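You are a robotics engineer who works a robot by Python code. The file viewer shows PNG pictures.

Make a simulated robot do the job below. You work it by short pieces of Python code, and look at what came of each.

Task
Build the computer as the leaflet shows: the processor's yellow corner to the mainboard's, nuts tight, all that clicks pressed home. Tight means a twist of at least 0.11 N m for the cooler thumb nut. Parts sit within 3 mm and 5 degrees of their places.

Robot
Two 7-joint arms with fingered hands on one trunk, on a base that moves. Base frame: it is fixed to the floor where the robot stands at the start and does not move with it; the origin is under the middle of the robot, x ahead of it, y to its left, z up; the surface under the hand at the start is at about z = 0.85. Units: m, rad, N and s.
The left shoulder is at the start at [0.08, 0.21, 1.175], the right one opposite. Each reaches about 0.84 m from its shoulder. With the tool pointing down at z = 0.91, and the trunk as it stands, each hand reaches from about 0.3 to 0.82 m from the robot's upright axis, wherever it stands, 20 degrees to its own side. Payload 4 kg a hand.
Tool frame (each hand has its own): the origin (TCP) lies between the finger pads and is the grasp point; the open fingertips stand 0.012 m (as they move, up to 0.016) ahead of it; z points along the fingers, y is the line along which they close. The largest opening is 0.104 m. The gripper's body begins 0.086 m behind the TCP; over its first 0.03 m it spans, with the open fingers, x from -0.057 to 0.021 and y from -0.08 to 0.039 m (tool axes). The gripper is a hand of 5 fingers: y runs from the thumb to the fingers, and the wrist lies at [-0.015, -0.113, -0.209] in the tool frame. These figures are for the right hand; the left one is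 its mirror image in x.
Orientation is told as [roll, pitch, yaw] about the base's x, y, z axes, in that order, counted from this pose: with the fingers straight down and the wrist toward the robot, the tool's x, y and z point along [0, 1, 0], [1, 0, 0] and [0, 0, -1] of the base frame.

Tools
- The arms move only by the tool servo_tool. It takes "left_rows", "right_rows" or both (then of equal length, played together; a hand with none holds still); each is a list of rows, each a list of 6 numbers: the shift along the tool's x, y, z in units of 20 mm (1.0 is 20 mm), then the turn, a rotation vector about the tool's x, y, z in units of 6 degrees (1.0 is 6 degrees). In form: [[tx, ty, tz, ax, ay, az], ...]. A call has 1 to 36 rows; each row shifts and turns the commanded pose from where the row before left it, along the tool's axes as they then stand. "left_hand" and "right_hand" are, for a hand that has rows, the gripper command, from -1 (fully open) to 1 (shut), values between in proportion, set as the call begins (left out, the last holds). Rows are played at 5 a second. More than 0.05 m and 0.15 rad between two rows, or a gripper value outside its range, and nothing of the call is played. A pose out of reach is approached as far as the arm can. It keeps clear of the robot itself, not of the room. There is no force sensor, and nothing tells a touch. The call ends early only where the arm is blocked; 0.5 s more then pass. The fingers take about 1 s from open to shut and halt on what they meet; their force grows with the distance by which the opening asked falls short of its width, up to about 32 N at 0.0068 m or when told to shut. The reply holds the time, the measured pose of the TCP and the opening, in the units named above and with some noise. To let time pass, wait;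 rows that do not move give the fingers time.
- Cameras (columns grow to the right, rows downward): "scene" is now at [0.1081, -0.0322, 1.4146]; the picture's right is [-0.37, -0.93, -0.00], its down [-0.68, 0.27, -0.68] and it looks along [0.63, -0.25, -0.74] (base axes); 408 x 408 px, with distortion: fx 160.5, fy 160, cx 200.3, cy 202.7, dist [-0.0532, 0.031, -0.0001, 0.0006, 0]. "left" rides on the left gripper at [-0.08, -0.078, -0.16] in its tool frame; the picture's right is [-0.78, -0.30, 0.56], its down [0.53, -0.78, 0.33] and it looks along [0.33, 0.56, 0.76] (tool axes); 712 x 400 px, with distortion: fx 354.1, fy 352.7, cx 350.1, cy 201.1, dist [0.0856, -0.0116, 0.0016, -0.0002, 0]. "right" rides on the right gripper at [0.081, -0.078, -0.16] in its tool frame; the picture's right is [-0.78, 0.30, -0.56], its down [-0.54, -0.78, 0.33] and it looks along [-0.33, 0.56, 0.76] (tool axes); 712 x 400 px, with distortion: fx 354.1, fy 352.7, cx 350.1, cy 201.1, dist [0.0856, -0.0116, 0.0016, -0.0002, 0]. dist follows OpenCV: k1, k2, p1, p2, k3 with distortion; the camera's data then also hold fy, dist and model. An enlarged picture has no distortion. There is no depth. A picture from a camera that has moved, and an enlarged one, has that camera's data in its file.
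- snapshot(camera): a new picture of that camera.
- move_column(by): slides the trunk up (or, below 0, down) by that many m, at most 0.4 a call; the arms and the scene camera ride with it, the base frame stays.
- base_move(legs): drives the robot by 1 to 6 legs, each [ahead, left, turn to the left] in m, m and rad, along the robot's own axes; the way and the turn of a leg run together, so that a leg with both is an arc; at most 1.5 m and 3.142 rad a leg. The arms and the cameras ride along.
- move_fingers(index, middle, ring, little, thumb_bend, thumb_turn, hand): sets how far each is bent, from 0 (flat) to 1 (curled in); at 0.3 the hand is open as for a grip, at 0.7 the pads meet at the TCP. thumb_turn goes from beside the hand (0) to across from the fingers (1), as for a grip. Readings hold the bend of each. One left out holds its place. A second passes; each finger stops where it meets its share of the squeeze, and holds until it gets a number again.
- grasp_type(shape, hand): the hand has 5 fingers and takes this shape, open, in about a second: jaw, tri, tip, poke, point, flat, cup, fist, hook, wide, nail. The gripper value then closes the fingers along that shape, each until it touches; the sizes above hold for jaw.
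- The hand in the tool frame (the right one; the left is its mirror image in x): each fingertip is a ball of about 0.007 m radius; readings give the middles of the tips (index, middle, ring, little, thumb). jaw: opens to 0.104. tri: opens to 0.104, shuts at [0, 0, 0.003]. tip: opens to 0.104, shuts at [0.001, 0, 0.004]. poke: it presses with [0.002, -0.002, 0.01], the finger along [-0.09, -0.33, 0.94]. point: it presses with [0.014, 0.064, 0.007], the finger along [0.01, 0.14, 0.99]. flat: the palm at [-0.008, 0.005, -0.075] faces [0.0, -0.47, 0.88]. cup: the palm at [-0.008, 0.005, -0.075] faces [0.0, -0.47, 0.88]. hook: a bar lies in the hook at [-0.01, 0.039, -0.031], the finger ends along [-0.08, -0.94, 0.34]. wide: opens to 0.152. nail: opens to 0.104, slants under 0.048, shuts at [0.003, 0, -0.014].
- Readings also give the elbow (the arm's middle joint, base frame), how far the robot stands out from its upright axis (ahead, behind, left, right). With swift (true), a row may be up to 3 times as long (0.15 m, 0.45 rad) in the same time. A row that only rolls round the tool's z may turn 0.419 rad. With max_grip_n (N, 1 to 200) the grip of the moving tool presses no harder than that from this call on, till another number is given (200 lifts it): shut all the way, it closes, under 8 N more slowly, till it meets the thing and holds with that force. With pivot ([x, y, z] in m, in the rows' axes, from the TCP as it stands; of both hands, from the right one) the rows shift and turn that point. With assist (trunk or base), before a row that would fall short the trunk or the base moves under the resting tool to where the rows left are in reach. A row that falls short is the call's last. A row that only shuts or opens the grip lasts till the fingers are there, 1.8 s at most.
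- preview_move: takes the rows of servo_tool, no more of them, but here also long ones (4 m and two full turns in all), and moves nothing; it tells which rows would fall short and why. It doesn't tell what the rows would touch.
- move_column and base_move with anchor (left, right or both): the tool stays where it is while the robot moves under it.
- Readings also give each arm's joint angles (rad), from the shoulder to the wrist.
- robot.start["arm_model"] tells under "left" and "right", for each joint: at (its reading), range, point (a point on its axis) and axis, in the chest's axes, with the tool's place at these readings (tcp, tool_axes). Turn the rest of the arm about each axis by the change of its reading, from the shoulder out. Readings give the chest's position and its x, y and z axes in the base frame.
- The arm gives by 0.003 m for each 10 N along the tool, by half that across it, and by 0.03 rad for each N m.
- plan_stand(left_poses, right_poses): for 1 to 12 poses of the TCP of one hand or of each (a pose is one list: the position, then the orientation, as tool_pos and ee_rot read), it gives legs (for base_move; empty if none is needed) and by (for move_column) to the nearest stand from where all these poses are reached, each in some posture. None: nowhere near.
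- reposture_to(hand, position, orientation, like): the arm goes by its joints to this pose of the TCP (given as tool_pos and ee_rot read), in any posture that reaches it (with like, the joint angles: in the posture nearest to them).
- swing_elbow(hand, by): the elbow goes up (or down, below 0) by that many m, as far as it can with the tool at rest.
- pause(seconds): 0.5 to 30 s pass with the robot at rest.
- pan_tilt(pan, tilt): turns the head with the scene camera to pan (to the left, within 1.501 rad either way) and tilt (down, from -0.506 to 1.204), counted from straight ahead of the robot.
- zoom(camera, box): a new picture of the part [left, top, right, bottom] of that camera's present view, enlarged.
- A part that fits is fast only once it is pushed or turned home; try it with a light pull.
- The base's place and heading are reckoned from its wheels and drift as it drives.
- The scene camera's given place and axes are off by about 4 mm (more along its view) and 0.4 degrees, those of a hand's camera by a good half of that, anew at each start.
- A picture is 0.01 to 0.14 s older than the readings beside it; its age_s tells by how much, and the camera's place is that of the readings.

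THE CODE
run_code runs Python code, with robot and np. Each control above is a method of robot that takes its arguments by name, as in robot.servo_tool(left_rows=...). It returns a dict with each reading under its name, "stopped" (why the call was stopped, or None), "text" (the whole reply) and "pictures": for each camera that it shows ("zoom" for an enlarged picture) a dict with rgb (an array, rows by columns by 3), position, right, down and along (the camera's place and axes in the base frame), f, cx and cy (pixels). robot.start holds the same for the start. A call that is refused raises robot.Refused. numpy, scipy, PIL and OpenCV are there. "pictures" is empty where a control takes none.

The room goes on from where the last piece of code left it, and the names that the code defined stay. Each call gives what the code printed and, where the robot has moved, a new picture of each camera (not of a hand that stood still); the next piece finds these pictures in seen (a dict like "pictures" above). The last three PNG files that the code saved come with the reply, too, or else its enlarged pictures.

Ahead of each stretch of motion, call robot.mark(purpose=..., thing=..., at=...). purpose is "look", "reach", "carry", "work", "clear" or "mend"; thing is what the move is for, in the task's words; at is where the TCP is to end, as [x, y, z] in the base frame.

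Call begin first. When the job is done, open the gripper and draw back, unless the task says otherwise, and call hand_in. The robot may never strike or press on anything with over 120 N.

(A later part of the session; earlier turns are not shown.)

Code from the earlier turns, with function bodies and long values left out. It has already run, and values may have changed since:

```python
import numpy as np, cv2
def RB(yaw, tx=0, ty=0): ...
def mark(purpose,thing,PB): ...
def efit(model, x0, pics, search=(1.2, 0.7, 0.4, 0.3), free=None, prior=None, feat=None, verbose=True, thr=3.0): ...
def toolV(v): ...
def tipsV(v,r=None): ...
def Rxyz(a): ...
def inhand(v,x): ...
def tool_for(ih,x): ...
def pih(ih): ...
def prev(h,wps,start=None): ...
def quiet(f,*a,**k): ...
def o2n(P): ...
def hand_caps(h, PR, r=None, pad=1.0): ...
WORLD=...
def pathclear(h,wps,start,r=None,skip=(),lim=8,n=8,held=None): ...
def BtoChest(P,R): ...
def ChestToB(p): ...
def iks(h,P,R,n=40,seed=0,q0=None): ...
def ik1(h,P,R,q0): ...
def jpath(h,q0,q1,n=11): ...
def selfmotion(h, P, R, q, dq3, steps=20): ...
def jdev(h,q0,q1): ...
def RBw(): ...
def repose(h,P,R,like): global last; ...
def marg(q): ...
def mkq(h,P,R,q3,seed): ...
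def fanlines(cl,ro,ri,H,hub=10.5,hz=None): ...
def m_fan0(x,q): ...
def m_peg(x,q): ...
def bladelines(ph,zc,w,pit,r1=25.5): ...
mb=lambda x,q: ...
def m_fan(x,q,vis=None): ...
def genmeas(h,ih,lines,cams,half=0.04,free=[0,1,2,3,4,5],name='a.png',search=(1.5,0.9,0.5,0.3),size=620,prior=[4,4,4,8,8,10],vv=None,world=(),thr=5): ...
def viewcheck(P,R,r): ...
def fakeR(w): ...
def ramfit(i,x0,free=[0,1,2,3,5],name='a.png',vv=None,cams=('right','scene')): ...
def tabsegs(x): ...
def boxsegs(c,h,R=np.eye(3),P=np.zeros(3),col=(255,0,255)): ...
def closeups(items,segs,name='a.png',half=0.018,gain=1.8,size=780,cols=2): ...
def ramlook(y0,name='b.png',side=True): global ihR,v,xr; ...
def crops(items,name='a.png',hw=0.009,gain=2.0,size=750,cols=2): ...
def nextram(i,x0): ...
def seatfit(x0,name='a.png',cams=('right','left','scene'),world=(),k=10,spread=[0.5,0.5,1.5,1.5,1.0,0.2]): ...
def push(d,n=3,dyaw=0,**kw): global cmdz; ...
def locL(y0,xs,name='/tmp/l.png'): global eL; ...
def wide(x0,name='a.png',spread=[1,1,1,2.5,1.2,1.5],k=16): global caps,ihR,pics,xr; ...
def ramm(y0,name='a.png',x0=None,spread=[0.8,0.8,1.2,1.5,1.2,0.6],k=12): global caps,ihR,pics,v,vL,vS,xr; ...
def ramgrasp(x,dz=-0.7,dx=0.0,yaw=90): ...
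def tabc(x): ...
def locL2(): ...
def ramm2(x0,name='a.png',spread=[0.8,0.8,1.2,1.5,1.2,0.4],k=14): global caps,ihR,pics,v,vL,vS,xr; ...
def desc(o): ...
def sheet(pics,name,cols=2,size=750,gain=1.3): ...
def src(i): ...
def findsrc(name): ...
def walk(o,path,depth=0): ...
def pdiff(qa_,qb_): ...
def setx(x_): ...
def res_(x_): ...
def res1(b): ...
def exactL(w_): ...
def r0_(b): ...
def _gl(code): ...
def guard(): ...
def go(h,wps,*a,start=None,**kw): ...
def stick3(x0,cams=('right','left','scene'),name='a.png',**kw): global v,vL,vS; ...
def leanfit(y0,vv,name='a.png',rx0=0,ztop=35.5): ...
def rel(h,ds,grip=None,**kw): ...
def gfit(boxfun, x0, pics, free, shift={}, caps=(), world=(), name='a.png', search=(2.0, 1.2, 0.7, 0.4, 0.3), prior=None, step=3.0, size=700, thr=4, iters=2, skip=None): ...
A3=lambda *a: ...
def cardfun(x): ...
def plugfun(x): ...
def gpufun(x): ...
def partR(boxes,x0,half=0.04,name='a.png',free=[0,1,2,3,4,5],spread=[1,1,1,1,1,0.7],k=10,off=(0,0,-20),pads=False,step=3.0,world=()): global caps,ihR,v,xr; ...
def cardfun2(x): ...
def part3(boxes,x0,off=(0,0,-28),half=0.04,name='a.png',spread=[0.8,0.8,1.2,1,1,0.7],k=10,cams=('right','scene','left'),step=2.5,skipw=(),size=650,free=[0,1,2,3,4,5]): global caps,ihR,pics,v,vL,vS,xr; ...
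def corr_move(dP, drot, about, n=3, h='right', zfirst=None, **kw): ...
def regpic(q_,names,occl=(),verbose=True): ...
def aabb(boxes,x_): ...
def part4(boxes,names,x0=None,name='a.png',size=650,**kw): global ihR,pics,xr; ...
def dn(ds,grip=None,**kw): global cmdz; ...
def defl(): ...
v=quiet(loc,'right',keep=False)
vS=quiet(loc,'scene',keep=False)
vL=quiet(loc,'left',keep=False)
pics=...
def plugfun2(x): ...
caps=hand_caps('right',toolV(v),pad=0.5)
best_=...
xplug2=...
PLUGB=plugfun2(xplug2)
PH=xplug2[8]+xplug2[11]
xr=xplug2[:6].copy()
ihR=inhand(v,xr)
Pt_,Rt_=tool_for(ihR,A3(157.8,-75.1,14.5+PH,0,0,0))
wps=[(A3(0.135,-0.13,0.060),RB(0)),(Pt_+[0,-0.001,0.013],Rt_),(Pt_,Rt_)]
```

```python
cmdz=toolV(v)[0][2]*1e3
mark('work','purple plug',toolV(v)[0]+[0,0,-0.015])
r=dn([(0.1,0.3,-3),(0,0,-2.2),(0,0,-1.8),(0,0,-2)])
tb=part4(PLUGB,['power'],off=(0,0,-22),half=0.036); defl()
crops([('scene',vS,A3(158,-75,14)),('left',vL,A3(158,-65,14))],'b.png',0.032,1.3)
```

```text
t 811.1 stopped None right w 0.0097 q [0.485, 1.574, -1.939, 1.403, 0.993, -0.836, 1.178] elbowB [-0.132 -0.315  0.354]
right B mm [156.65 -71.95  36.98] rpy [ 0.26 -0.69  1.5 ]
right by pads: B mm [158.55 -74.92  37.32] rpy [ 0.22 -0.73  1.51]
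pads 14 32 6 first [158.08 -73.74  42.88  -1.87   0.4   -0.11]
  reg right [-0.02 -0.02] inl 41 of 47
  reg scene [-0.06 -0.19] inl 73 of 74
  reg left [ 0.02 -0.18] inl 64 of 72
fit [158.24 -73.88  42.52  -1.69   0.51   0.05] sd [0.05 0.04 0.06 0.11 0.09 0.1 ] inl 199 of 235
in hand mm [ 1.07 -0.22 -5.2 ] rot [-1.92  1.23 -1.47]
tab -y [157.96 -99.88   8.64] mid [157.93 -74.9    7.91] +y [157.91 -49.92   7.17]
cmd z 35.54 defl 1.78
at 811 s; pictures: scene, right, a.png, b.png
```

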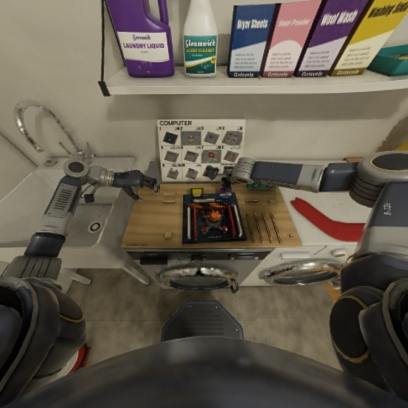

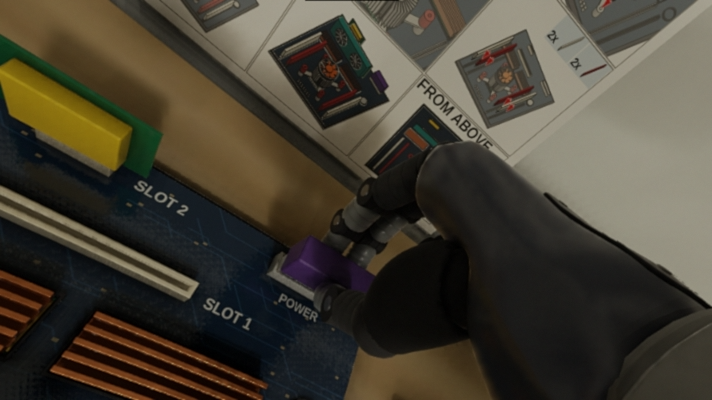

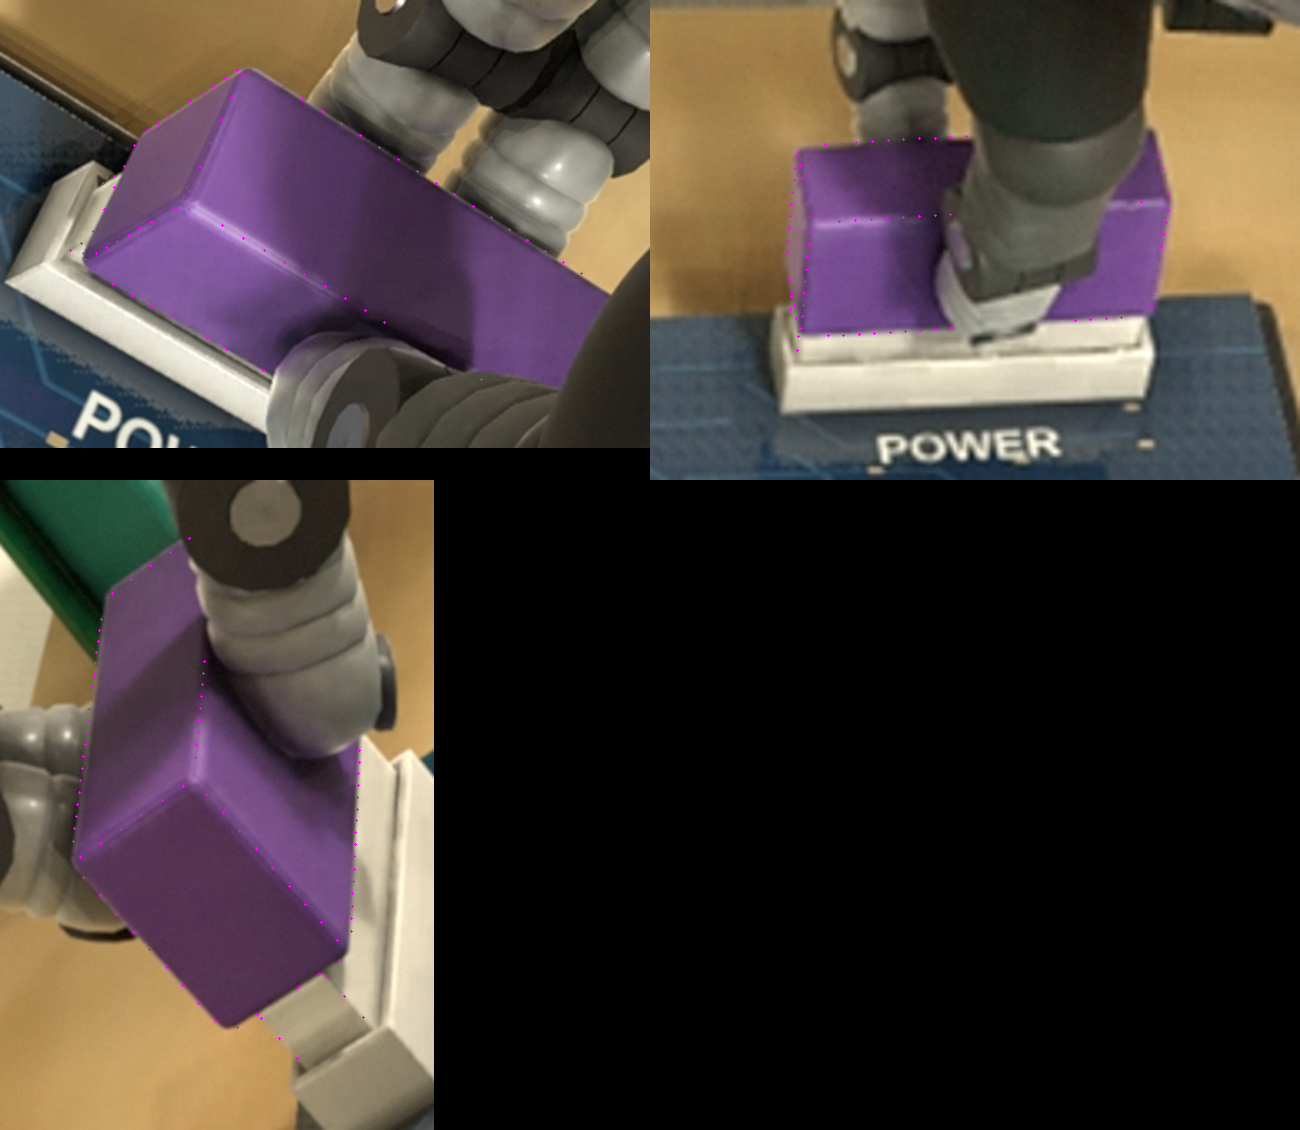

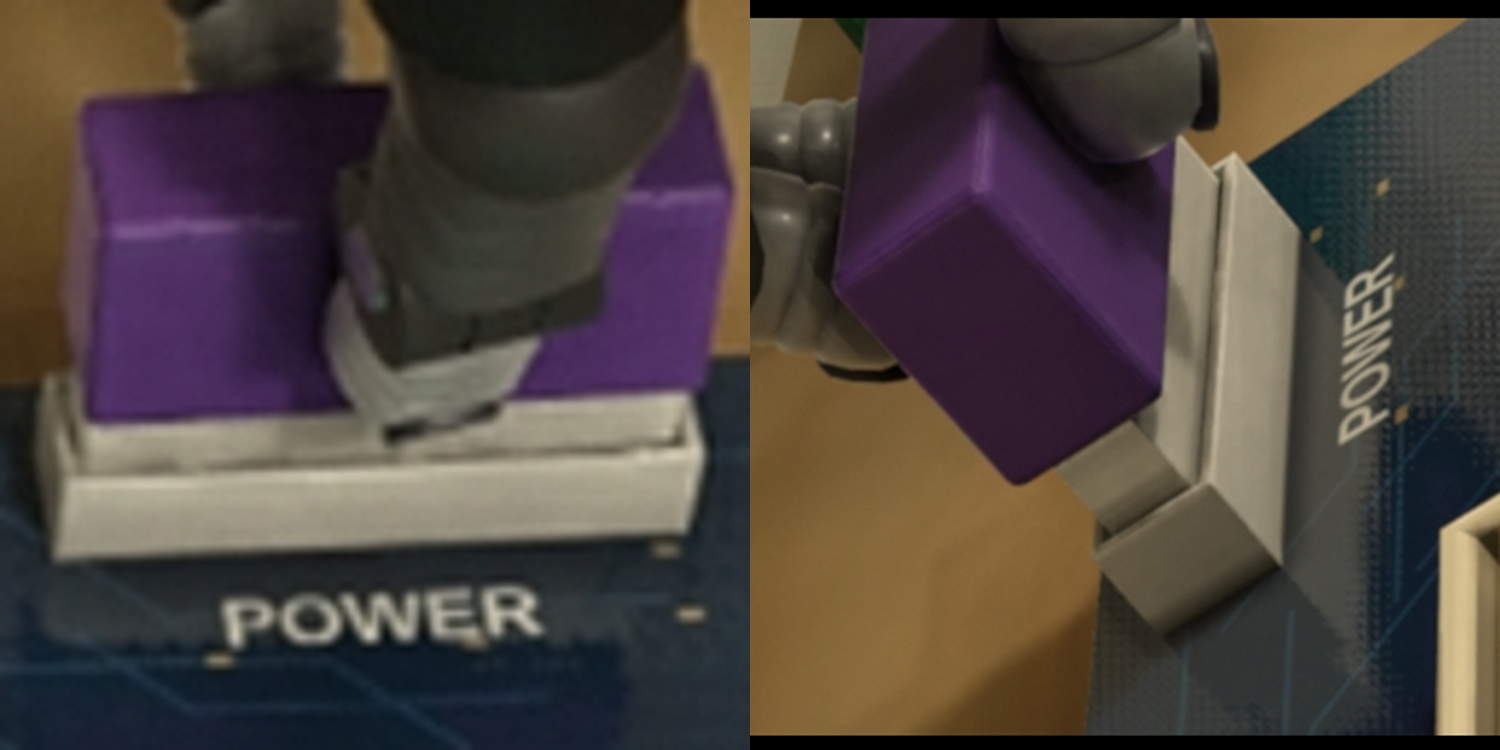

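```python
r=dn([(-0.3,-0.7,-0.5),(-0.2,-0.7,-1.5),(0,-0.2,-2),(0,0,-2.5),(0,0,-2.5)],grip=1,max_grip_n=30)
tb=part4(PLUGB,['power'],off=(0,0,-22),half=0.036,spread=[0.8,0.8,2,1.5,1.5,0.7]); defl()
crops([('scene',vS,A3(158,-75,14)),('left',vL,A3(158,-65,14))],'b.png',0.032,1.3)
```

```text
t 812.3 stopped None right w 0.0086 q [0.487, 1.562, -1.941, 1.393, 0.981, -0.827, 1.178] elbowB [-0.133 -0.317  0.352]
right B mm [157.93 -71.47  33.76] rpy [ 0.36 -0.85  1.54]
right by pads: B mm [159.06 -74.84  33.83] rpy [ 0.33 -0.92  1.58]
pads 13 30 6 first [157.62 -73.57  40.57  -2.12  -0.1    0.22]
  reg right [-0.01  0.03] inl 36 of 34
  reg scene [ 0.01 -0.1 ] inl 70 of 72
  reg left [ 0.04 -0.17] inl 69 of 72
fit [157.87 -73.77  40.17  -1.86  -0.03   0.46] sd [0.05 0.05 0.07 0.12 0.1  0.11] inl 188 of 224
in hand mm [ 1.14 -1.06 -6.35] rot [-2.2   0.88 -1.12]
tab -y [158.1  -99.87   6.36] mid [157.9  -74.89   5.55] +y [157.7  -49.91   4.74]
cmd z 26.54 defl 7.29
at 812 s; pictures: scene, right, a.png, b.png
```

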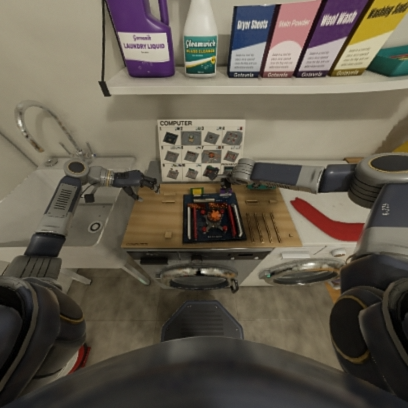

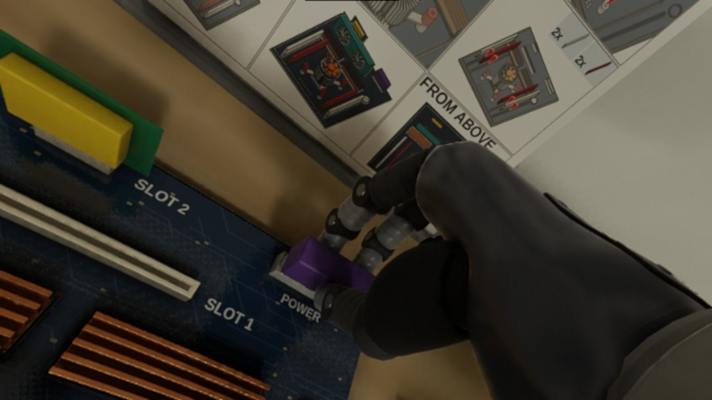

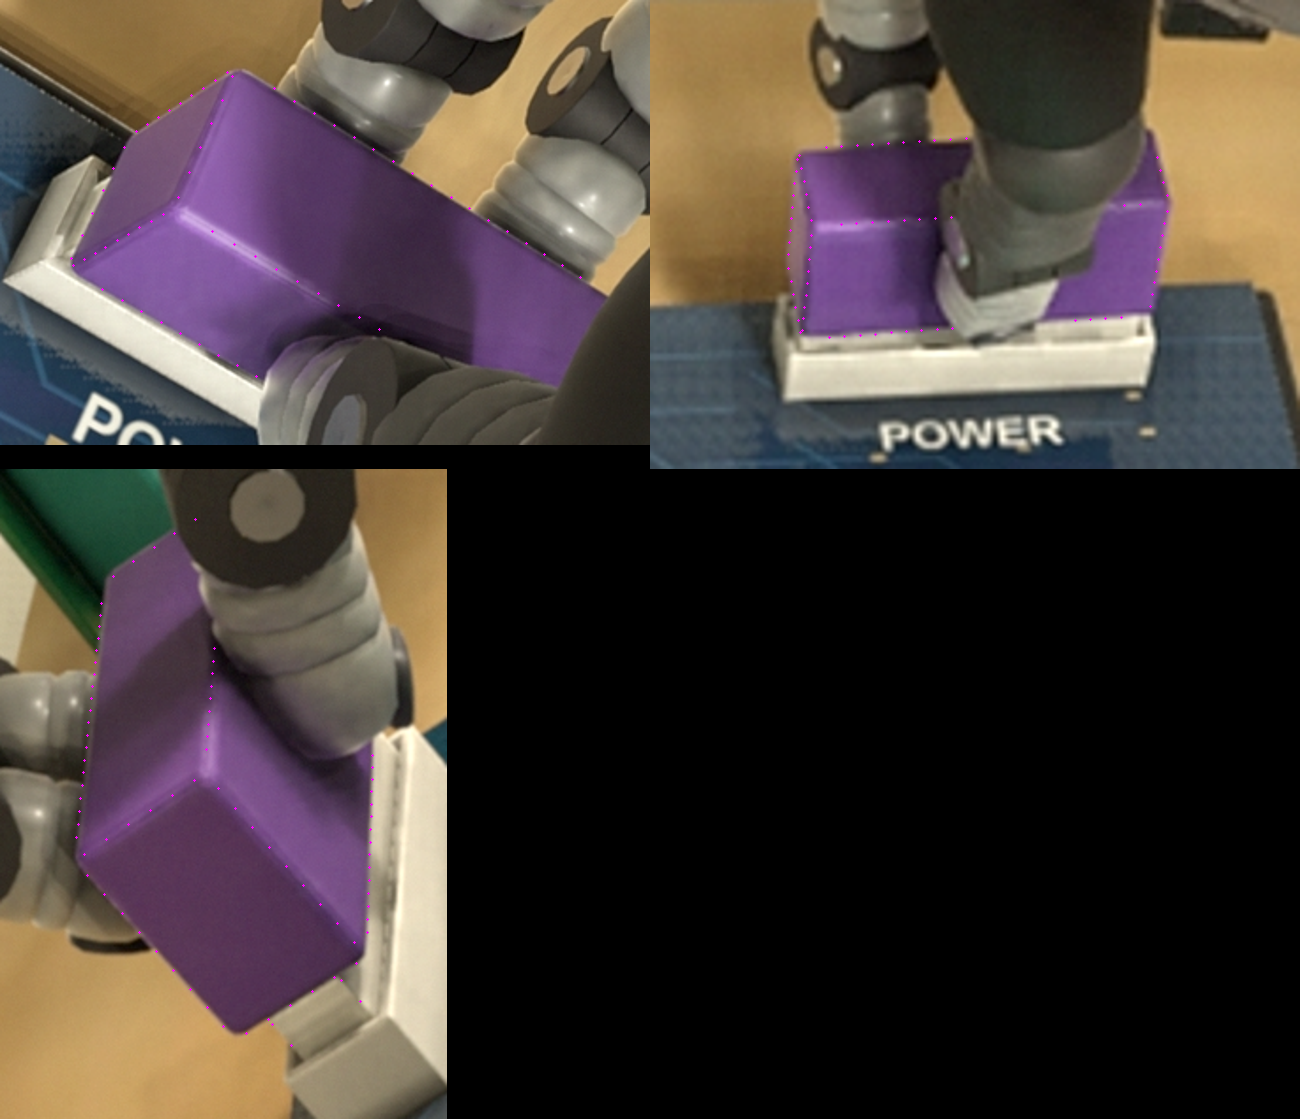

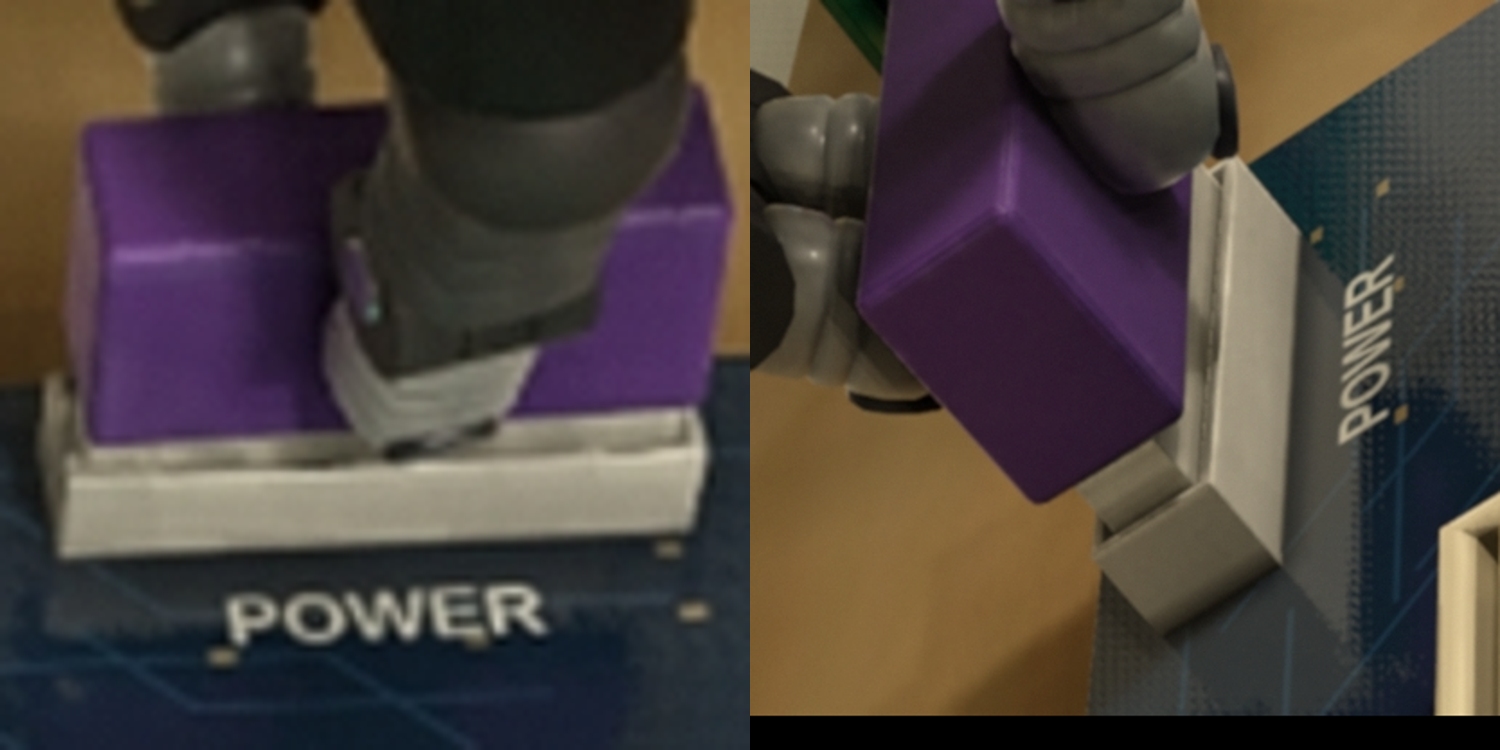

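```python
r=dn([(0,-0.6,-2.3),(0,-0.6,-2.3),(0,-0.3,-2.4)])
tb=part4(PLUGB,['power'],off=(0,0,-22),half=0.036,spread=[0.8,0.8,2,1.5,1.5,0.7]); defl()
print('tips in part frame',np.round((tipsV(v)[[0,1,4]]-xr[:3])@Rxyz(xr[3:6]),1).tolist())
crops([('scene',vS,A3(158,-75,14)),('left',vL,A3(158,-65,14))],'b.png',0.032,1.3)
```

```text
t 813.4 stopped None right w 0.0085 q [0.483, 1.548, -1.958, 1.379, 0.967, -0.81, 1.187] elbowB [-0.127 -0.316  0.351]
right B mm [157.4  -74.82  27.63] rpy [ 0.28 -0.82  1.55]
right by pads: B mm [159.39 -77.42  27.88] rpy [ 0.27 -0.91  1.41]
pads 12 30 4 first [156.08 -74.57  35.69  -0.59  -2.38   0.32]
  reg right [-0.01  0.  ] inl 34 of 33
  reg scene [0.06 0.  ] inl 44 of 47
  reg left [0.23 0.01] inl 42 of 46
fit [156.09 -74.65  35.59  -0.52  -2.94   0.2 ] sd [0.04 0.04 0.05 0.09 0.09 0.09] inl 182 of 217
in hand mm [ 2.89 -3.11 -7.75] rot [-0.81 -2.04 -1.21]
tab -y [157.95 -99.95   1.23] mid [157.87 -74.96   1.01] +y [157.8  -49.97   0.78]
cmd z 19.54 defl 8.34
tips in part frame [[12.8, 5.6, -10.9], [11.8, -8.4, -11.1], [-11.8, -1.7, -10.3]]
at 813 s; pictures: scene, right, a.png, b.png
```

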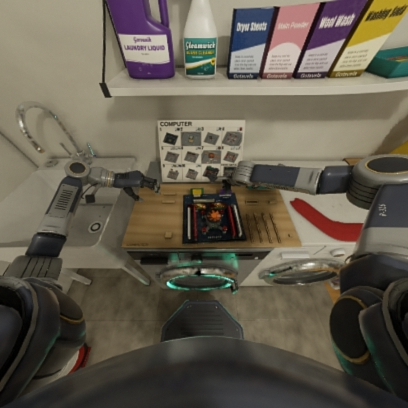

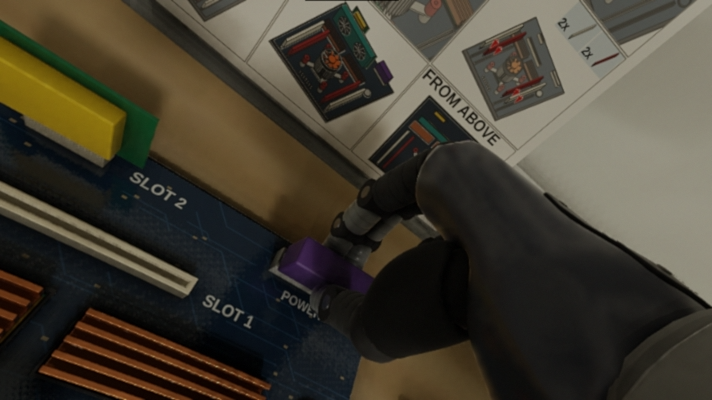

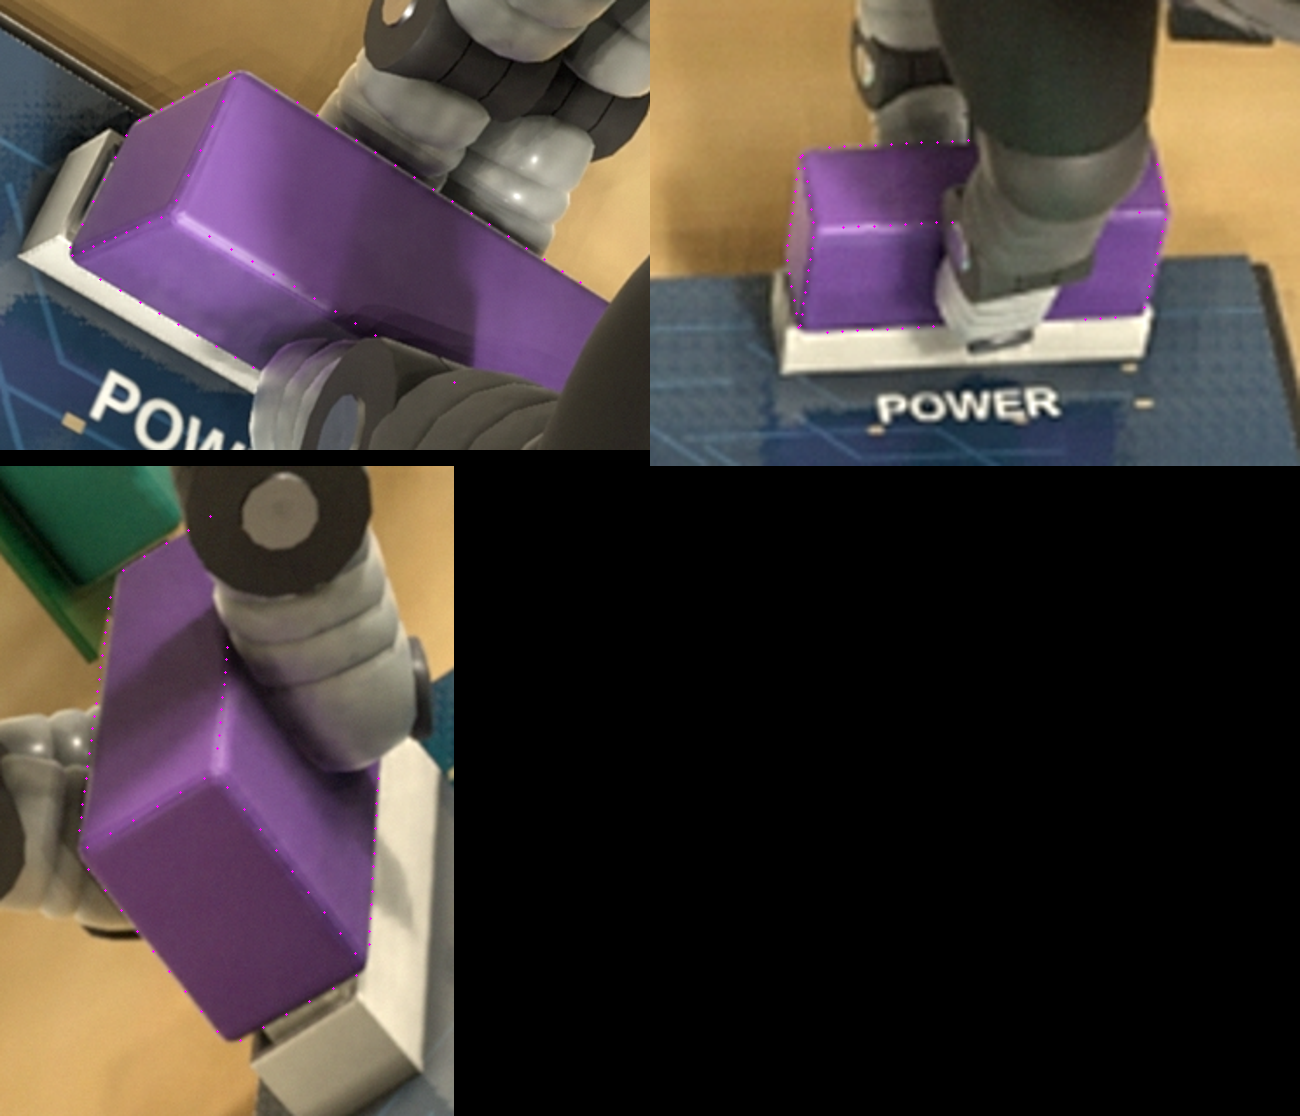

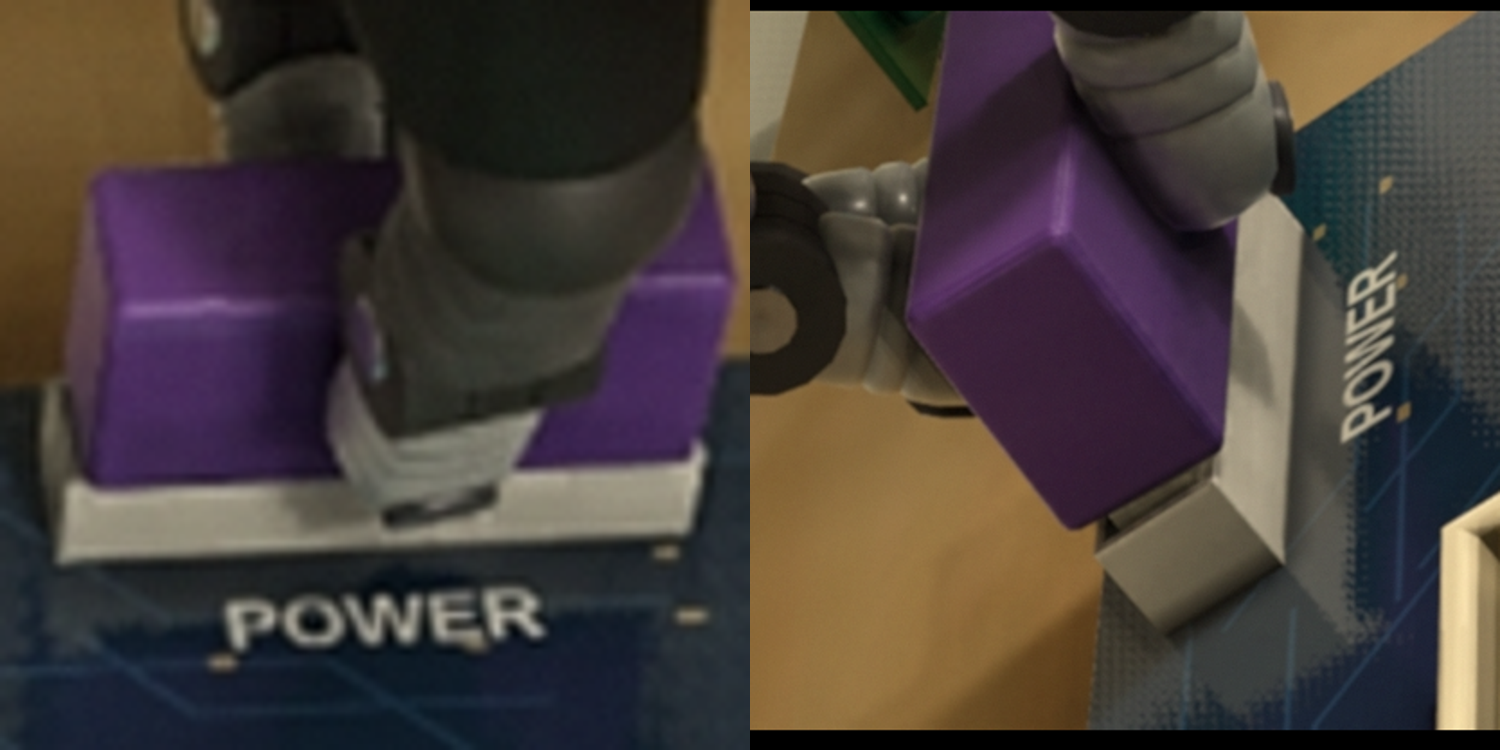

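```python
r=dn([(0.8,0,-2),(0.7,0,-2.5)])
tb=part4(PLUGB,['power'],xr+[0.8,0,-0.6,0,1.5,0],off=(0,0,-22),half=0.036,spread=[0.8,0.8,1,1.5,1.5,0.7]); defl()
print('tips in part frame',np.round((tipsV(v)[[0,1,4]]-xr[:3])@Rxyz(xr[3:6]),1).tolist())
crops([('scene',vS,A3(158,-75,14)),('left',vL,A3(158,-55,12))],'b.png',0.025,1.3)
```

```text
t 814.1 stopped None right w 0.0086 q [0.48, 1.543, -1.958, 1.368, 0.967, -0.805, 1.18] elbowB [-0.13  -0.315  0.346]
right B mm [157.24 -75.7   28.91] rpy [ 0.35 -0.87  1.5 ]
right by pads: B mm [159.59 -77.43  27.28] rpy [ 0.38 -1.03  1.53]
pads 12 30 5 first [156.26 -74.99  35.34   0.07  -2.79   0.28]
  reg right [-0.   -0.01] inl 35 of 33
  reg scene [0.02 0.  ] inl 46 of 47
  reg left [ 0.01 -0.1 ] inl 41 of 44
fit [155.95 -74.81  35.45  -0.32  -3.32   0.04] sd [0.04 0.04 0.04 0.08 0.1  0.08] inl 171 of 217
in hand mm [ 2.77 -3.43 -8.22] rot [-0.73 -2.3  -1.47]
tab -y [157.97 -99.99   1.01] mid [157.96 -75.     0.88] +y [157.94 -50.01   0.74]
cmd z 15.04 defl 12.24
tips in part frame [[13.0, 5.8, -11.5], [12.1, -8.2, -11.6], [-11.6, -1.6, -10.7]]
at 814 s; pictures: scene, a.png, b.png
```

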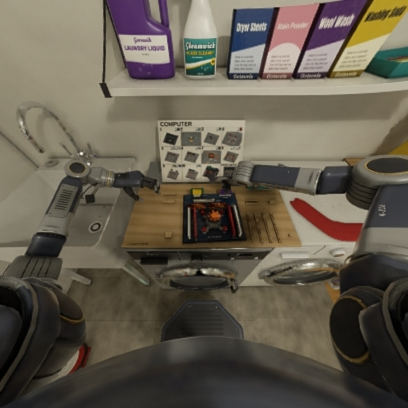

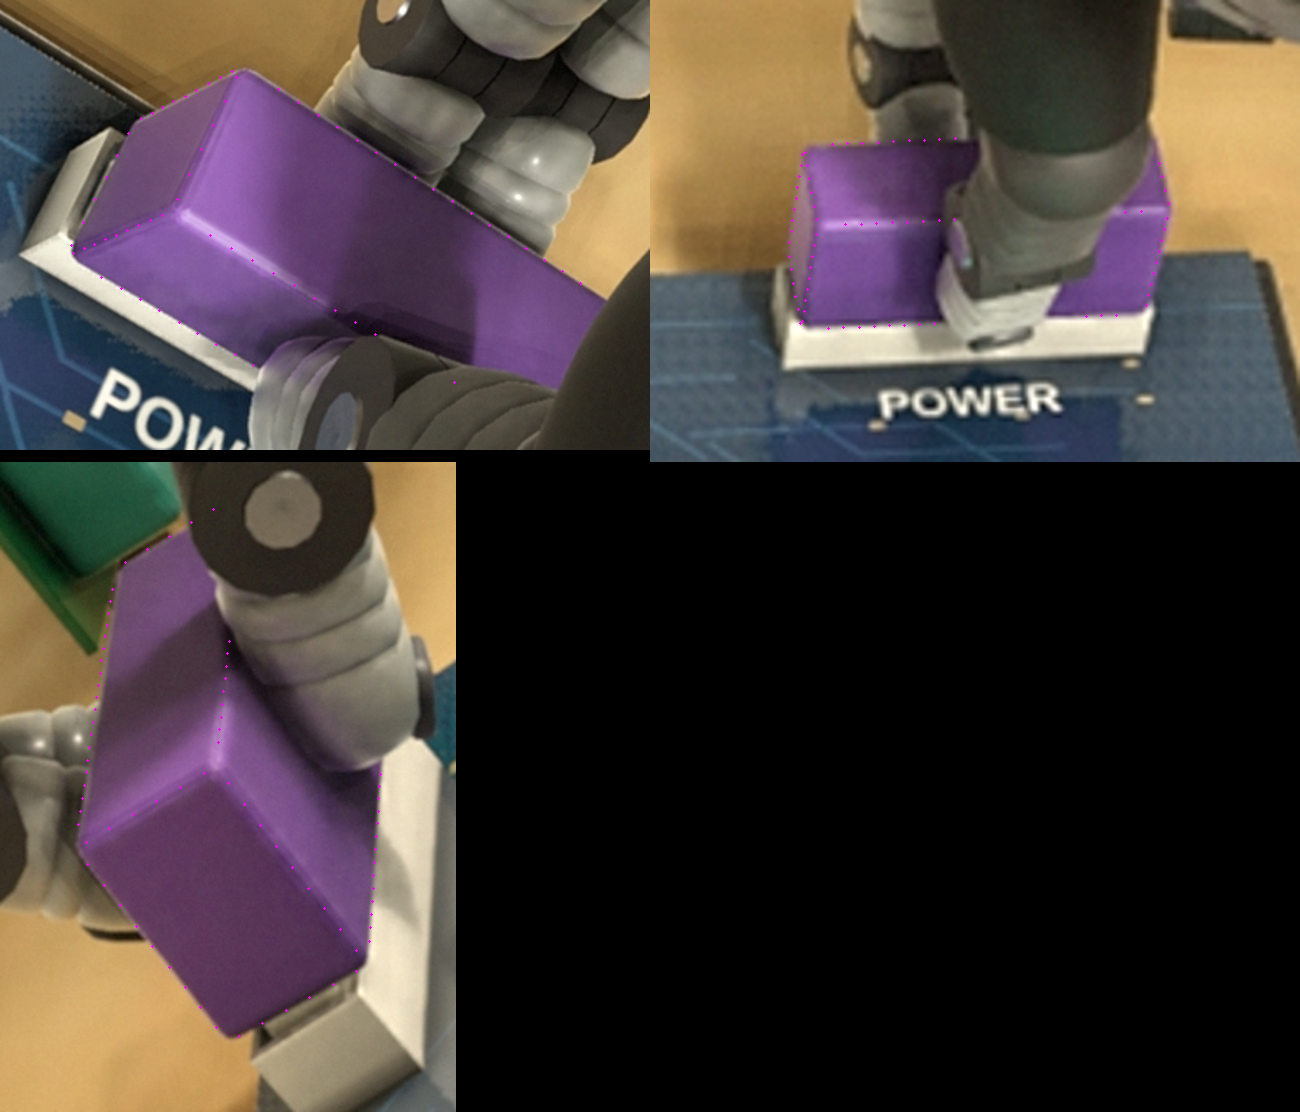

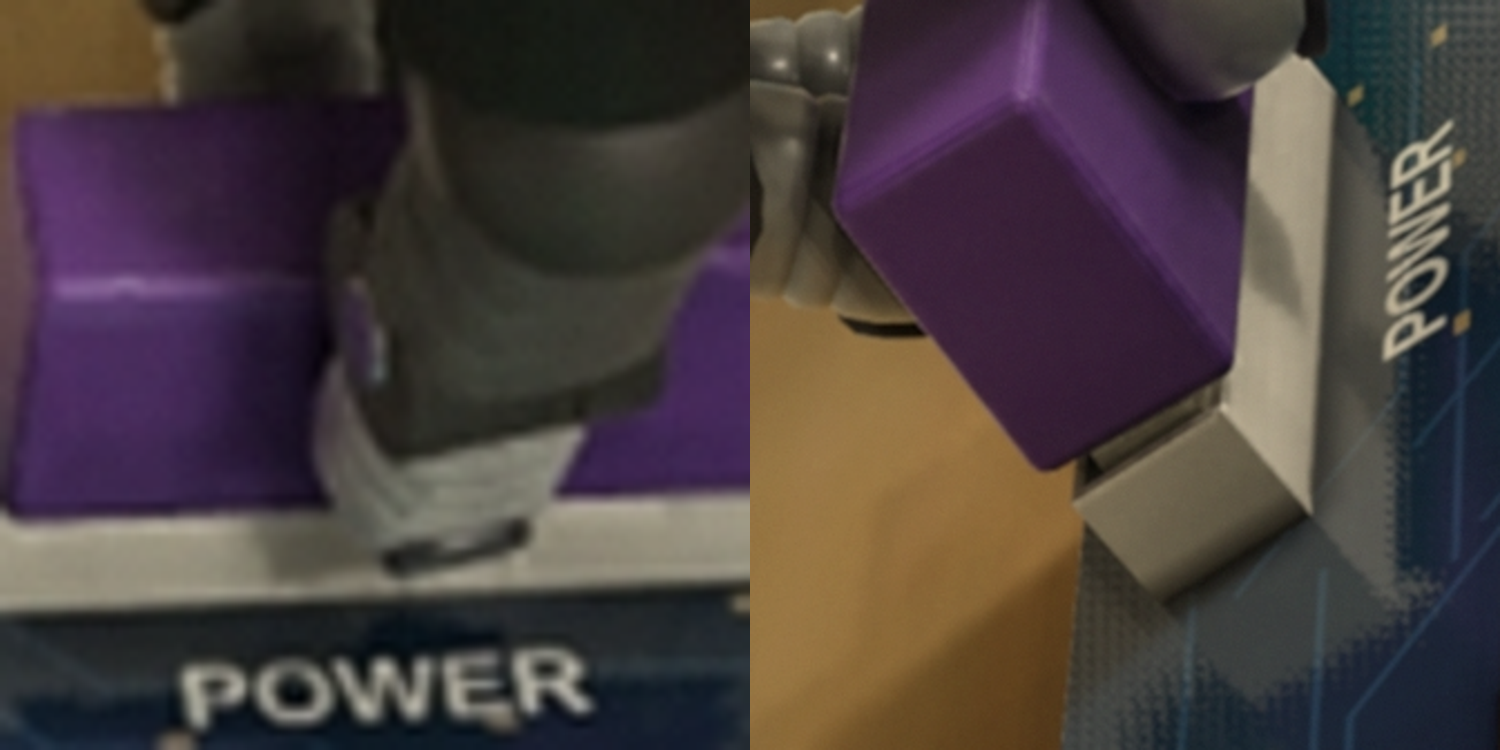

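```python
r=dn([(0.9,0,0),(0.9,0,0)])
tb=part4(PLUGB,['power'],xr+[0.8,0,-0.1,0,1.5,0],off=(0,0,-22),half=0.036,spread=[0.8,0.8,1,1.5,1.5,0.7]); defl()
print('tips in part frame',np.round((tipsV(v)[[0,1,4]]-xr[:3])@Rxyz(xr[3:6]),1).tolist())
```

```text
t 814.5 stopped None right w 0.0086 q [0.478, 1.541, -1.957, 1.365, 0.972, -0.805, 1.176] elbowB [-0.129 -0.313  0.348]
right B mm [157.49 -75.63  28.76] rpy [ 0.37 -0.78  1.5 ]
right by pads: B mm [159.9 -77.4  27.1] rpy [ 0.44 -0.95  1.54]
pads 12 30 4 first [156.45 -74.88  35.44  -0.28  -2.46   0.23]
  reg right [-0.01 -0.  ] inl 34 of 32
  reg scene [ 0.05 -0.03] inl 45 of 47
  reg left [-0.08 -0.03] inl 40 of 44
fit [156.13 -74.76  35.46  -0.26  -3.1    0.15] sd [0.04 0.04 0.04 0.07 0.1  0.08] inl 160 of 217
in hand mm [ 2.81 -3.55 -8.39] rot [-0.73 -2.16 -1.37]
tab -y [158.06 -99.9    0.99] mid [158.01 -74.91   0.88] +y [157.95 -49.92   0.76]
cmd z 15.04 defl 12.07
tips in part frame [[13.2, 5.8, -11.6], [12.2, -8.3, -11.8], [-11.4, -1.6, -10.9]]
at 815 s; pictures: scene, a.png
```

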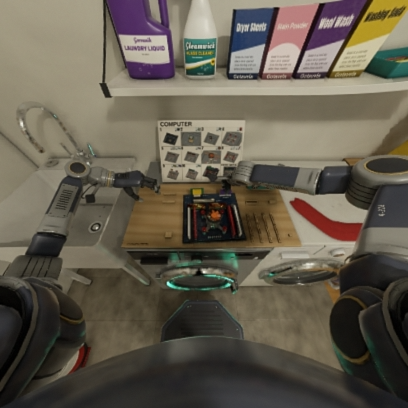

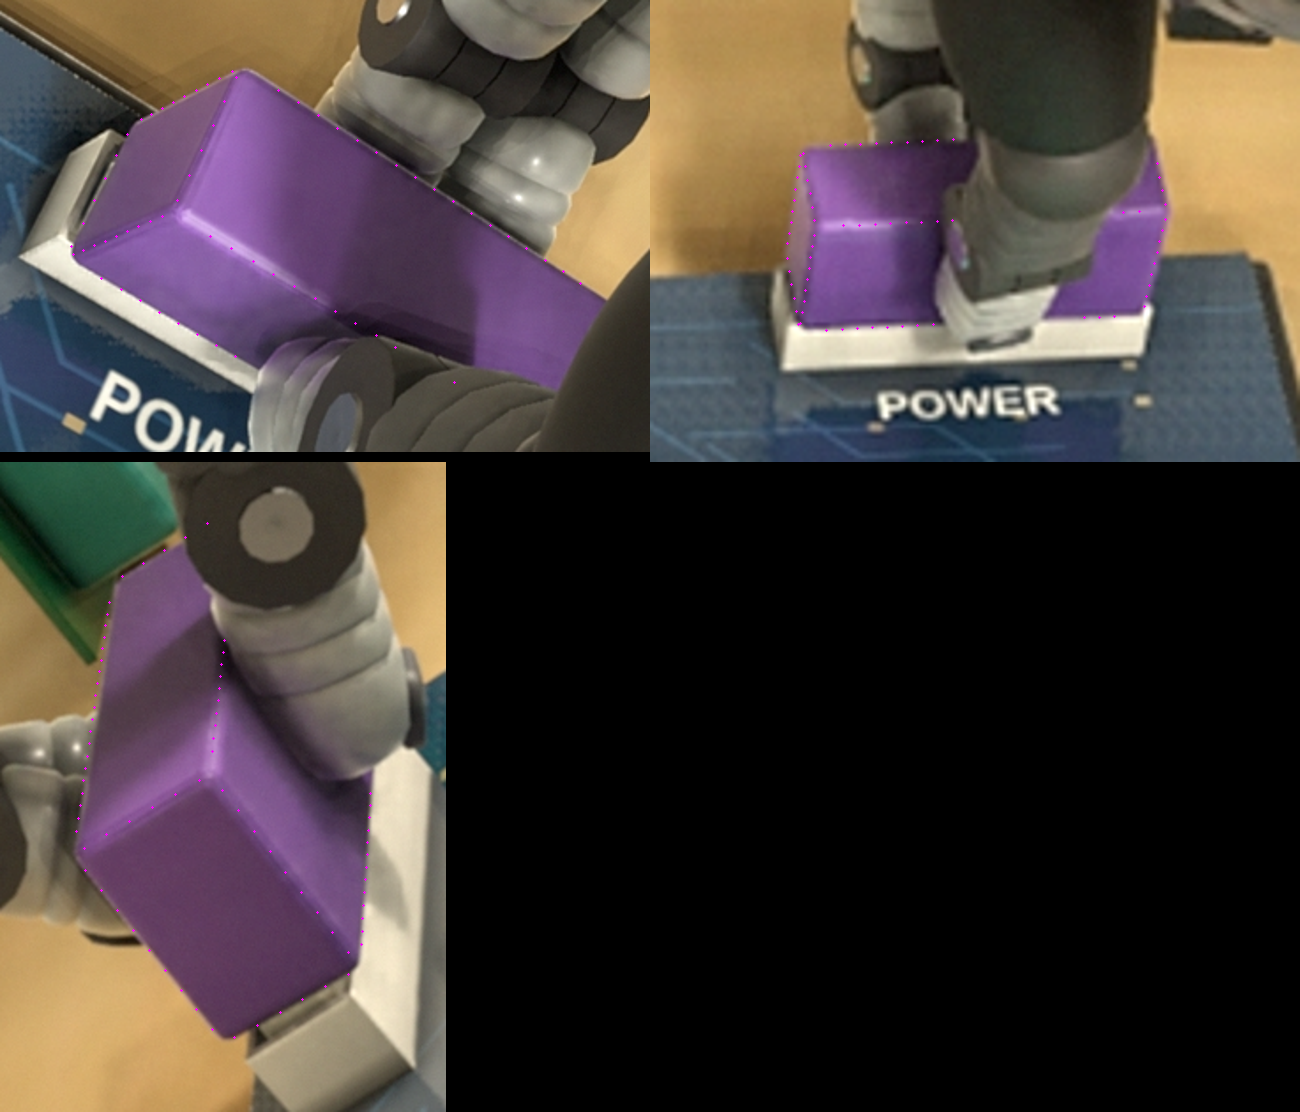

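```python
r=dn([(0.8,0,0),(0.8,0,0)])
tb=part4(PLUGB,['power'],xr+[0.8,0,-0.1,0,1.5,0],off=(0,0,-22),half=0.036,spread=[0.8,0.8,1,1.5,1.5,0.7]); defl()
print('tips in part frame',np.round((tipsV(v)[[0,1,4]]-xr[:3])@Rxyz(xr[3:6]),1).tolist(), 'scene e',np.round(vS['e']*1e3,1))
```

```text
t 815.0 stopped None right w 0.0085 q [0.476, 1.541, -1.957, 1.36, 0.979, -0.803, 1.169] elbowB [-0.129 -0.313  0.348]
right B mm [158.16 -75.49  27.58] rpy [ 0.35 -0.78  1.5 ]
right by pads: B mm [160.4  -77.35  27.07] rpy [ 0.43 -0.87  1.52]
pads 12 30 4 first [157.03 -74.95  35.37  -0.1   -1.47   0.19]
  reg right [ 0.01 -0.01] inl 35 of 33
  reg scene [ 0.04 -0.02] inl 47 of 47
  reg left [-0.06 -0.07] inl 40 of 44
fit [156.73 -74.85  35.4   -0.2   -2.1    0.11] sd [0.04 0.04 0.04 0.09 0.1  0.09] inl 177 of 218
in hand mm [ 2.66 -3.48 -8.37] rot [-0.65 -1.24 -1.4 ]
tab -y [158.04 -99.96   0.88] mid [157.99 -74.96   0.79] +y [157.95 -49.97   0.71]
cmd z 15.04 defl 12.03
tips in part frame [[11.8, 5.7, -11.1], [12.3, -8.1, -11.5], [-11.3, -1.5, -11.0]] scene e [ 0.6 -0.1  0.5 -0.1 -0.5  1.2]
at 815 s; pictures: scene, a.png
```

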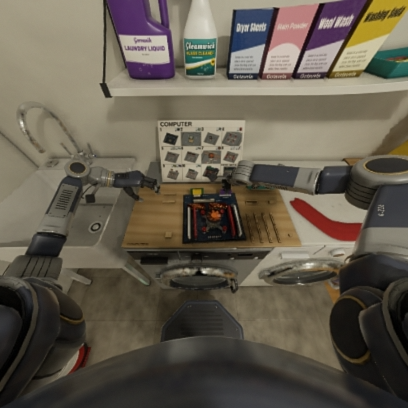

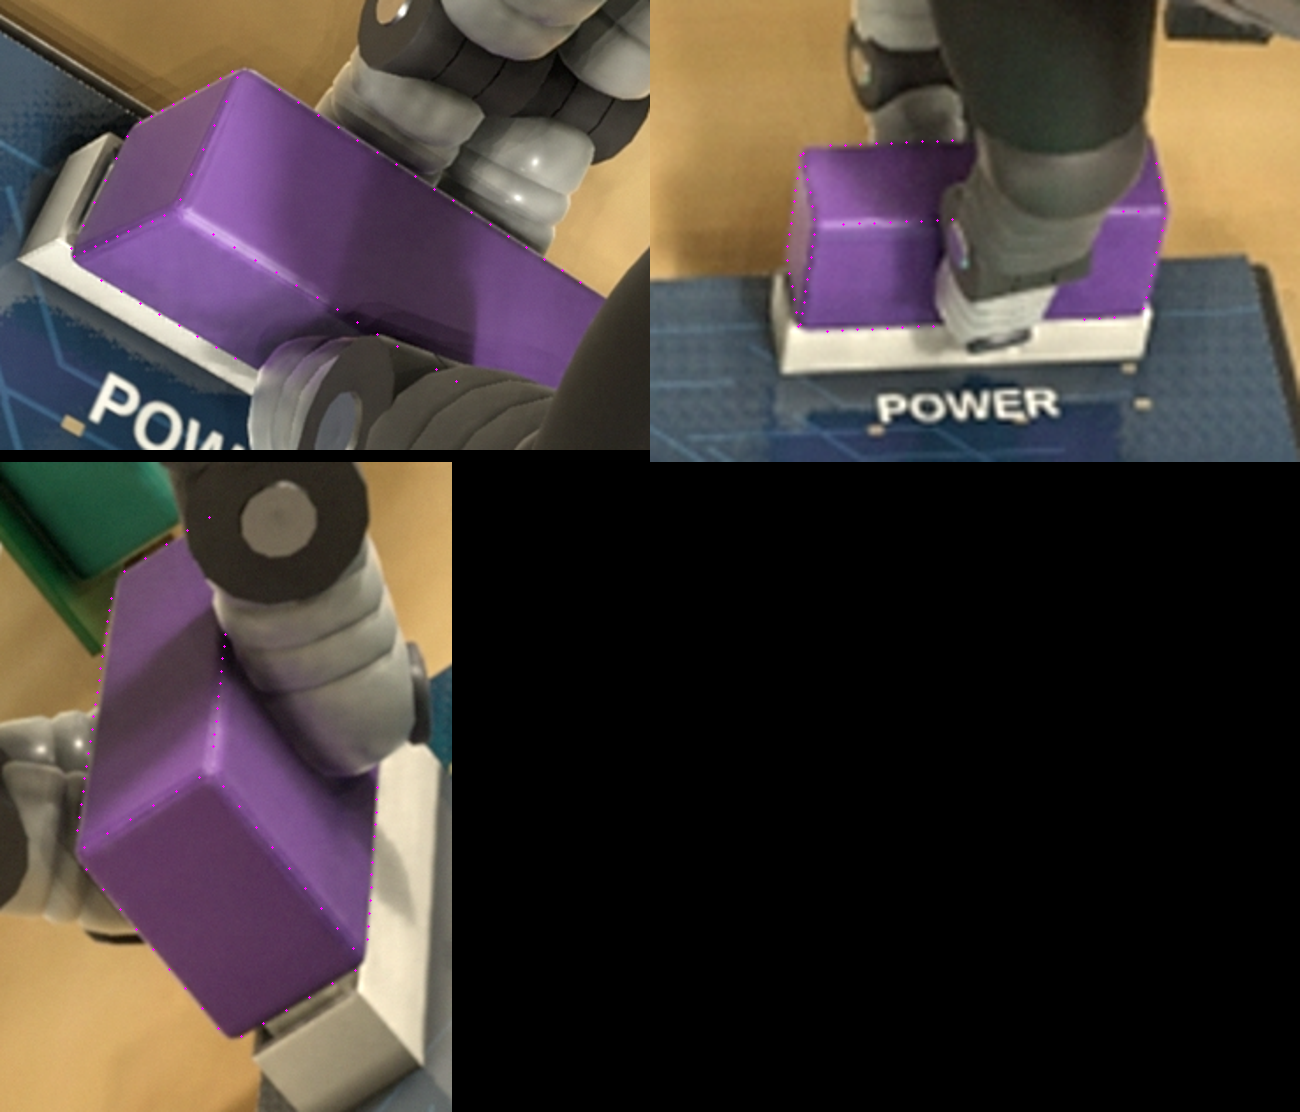

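```python
r=dn([(1.0,0,0)])
tb=part4(PLUGB,['power'],xr+[0.6,0,-0.1,0,1.0,0],off=(0,0,-22),half=0.036,spread=[0.8,0.8,1,1.5,1.5,0.7]); defl()
print('scene e',np.round(vS['e']*1e3,1))
```

```text
t 815.5 stopped None right w 0.0085 q [0.475, 1.541, -1.955, 1.353, 0.986, -0.801, 1.159] elbowB [-0.128 -0.312  0.349]
right B mm [160.03 -74.58  27.51] rpy [ 0.46 -0.55  1.62]
right by pads: B mm [160.92 -77.33  26.97] rpy [ 0.46 -0.65  1.52]
pads 12 31 4 first [157.67 -74.99  35.21   0.22  -0.52   0.42]
  reg right [ 0.   -0.01] inl 34 of 33
  reg scene [ 0.01 -0.01] inl 45 of 48
  reg left [-0.04 -0.1 ] inl 43 of 46
fit [157.71 -75.01  35.08   0.28  -0.47   0.5 ] sd [0.05 0.04 0.07 0.13 0.1  0.11] inl 170 of 218
in hand mm [ 2.47 -3.05 -8.13] rot [-0.19  0.17 -1.02]
tab -y [158.21 -99.82   0.33] mid [157.99 -74.83   0.45] +y [157.78 -49.84   0.58]
cmd z 15.04 defl 11.94
scene e [ 0.6  0.   0.5 -0.1 -0.6  1.2]
at 816 s; pictures: scene, a.png
```

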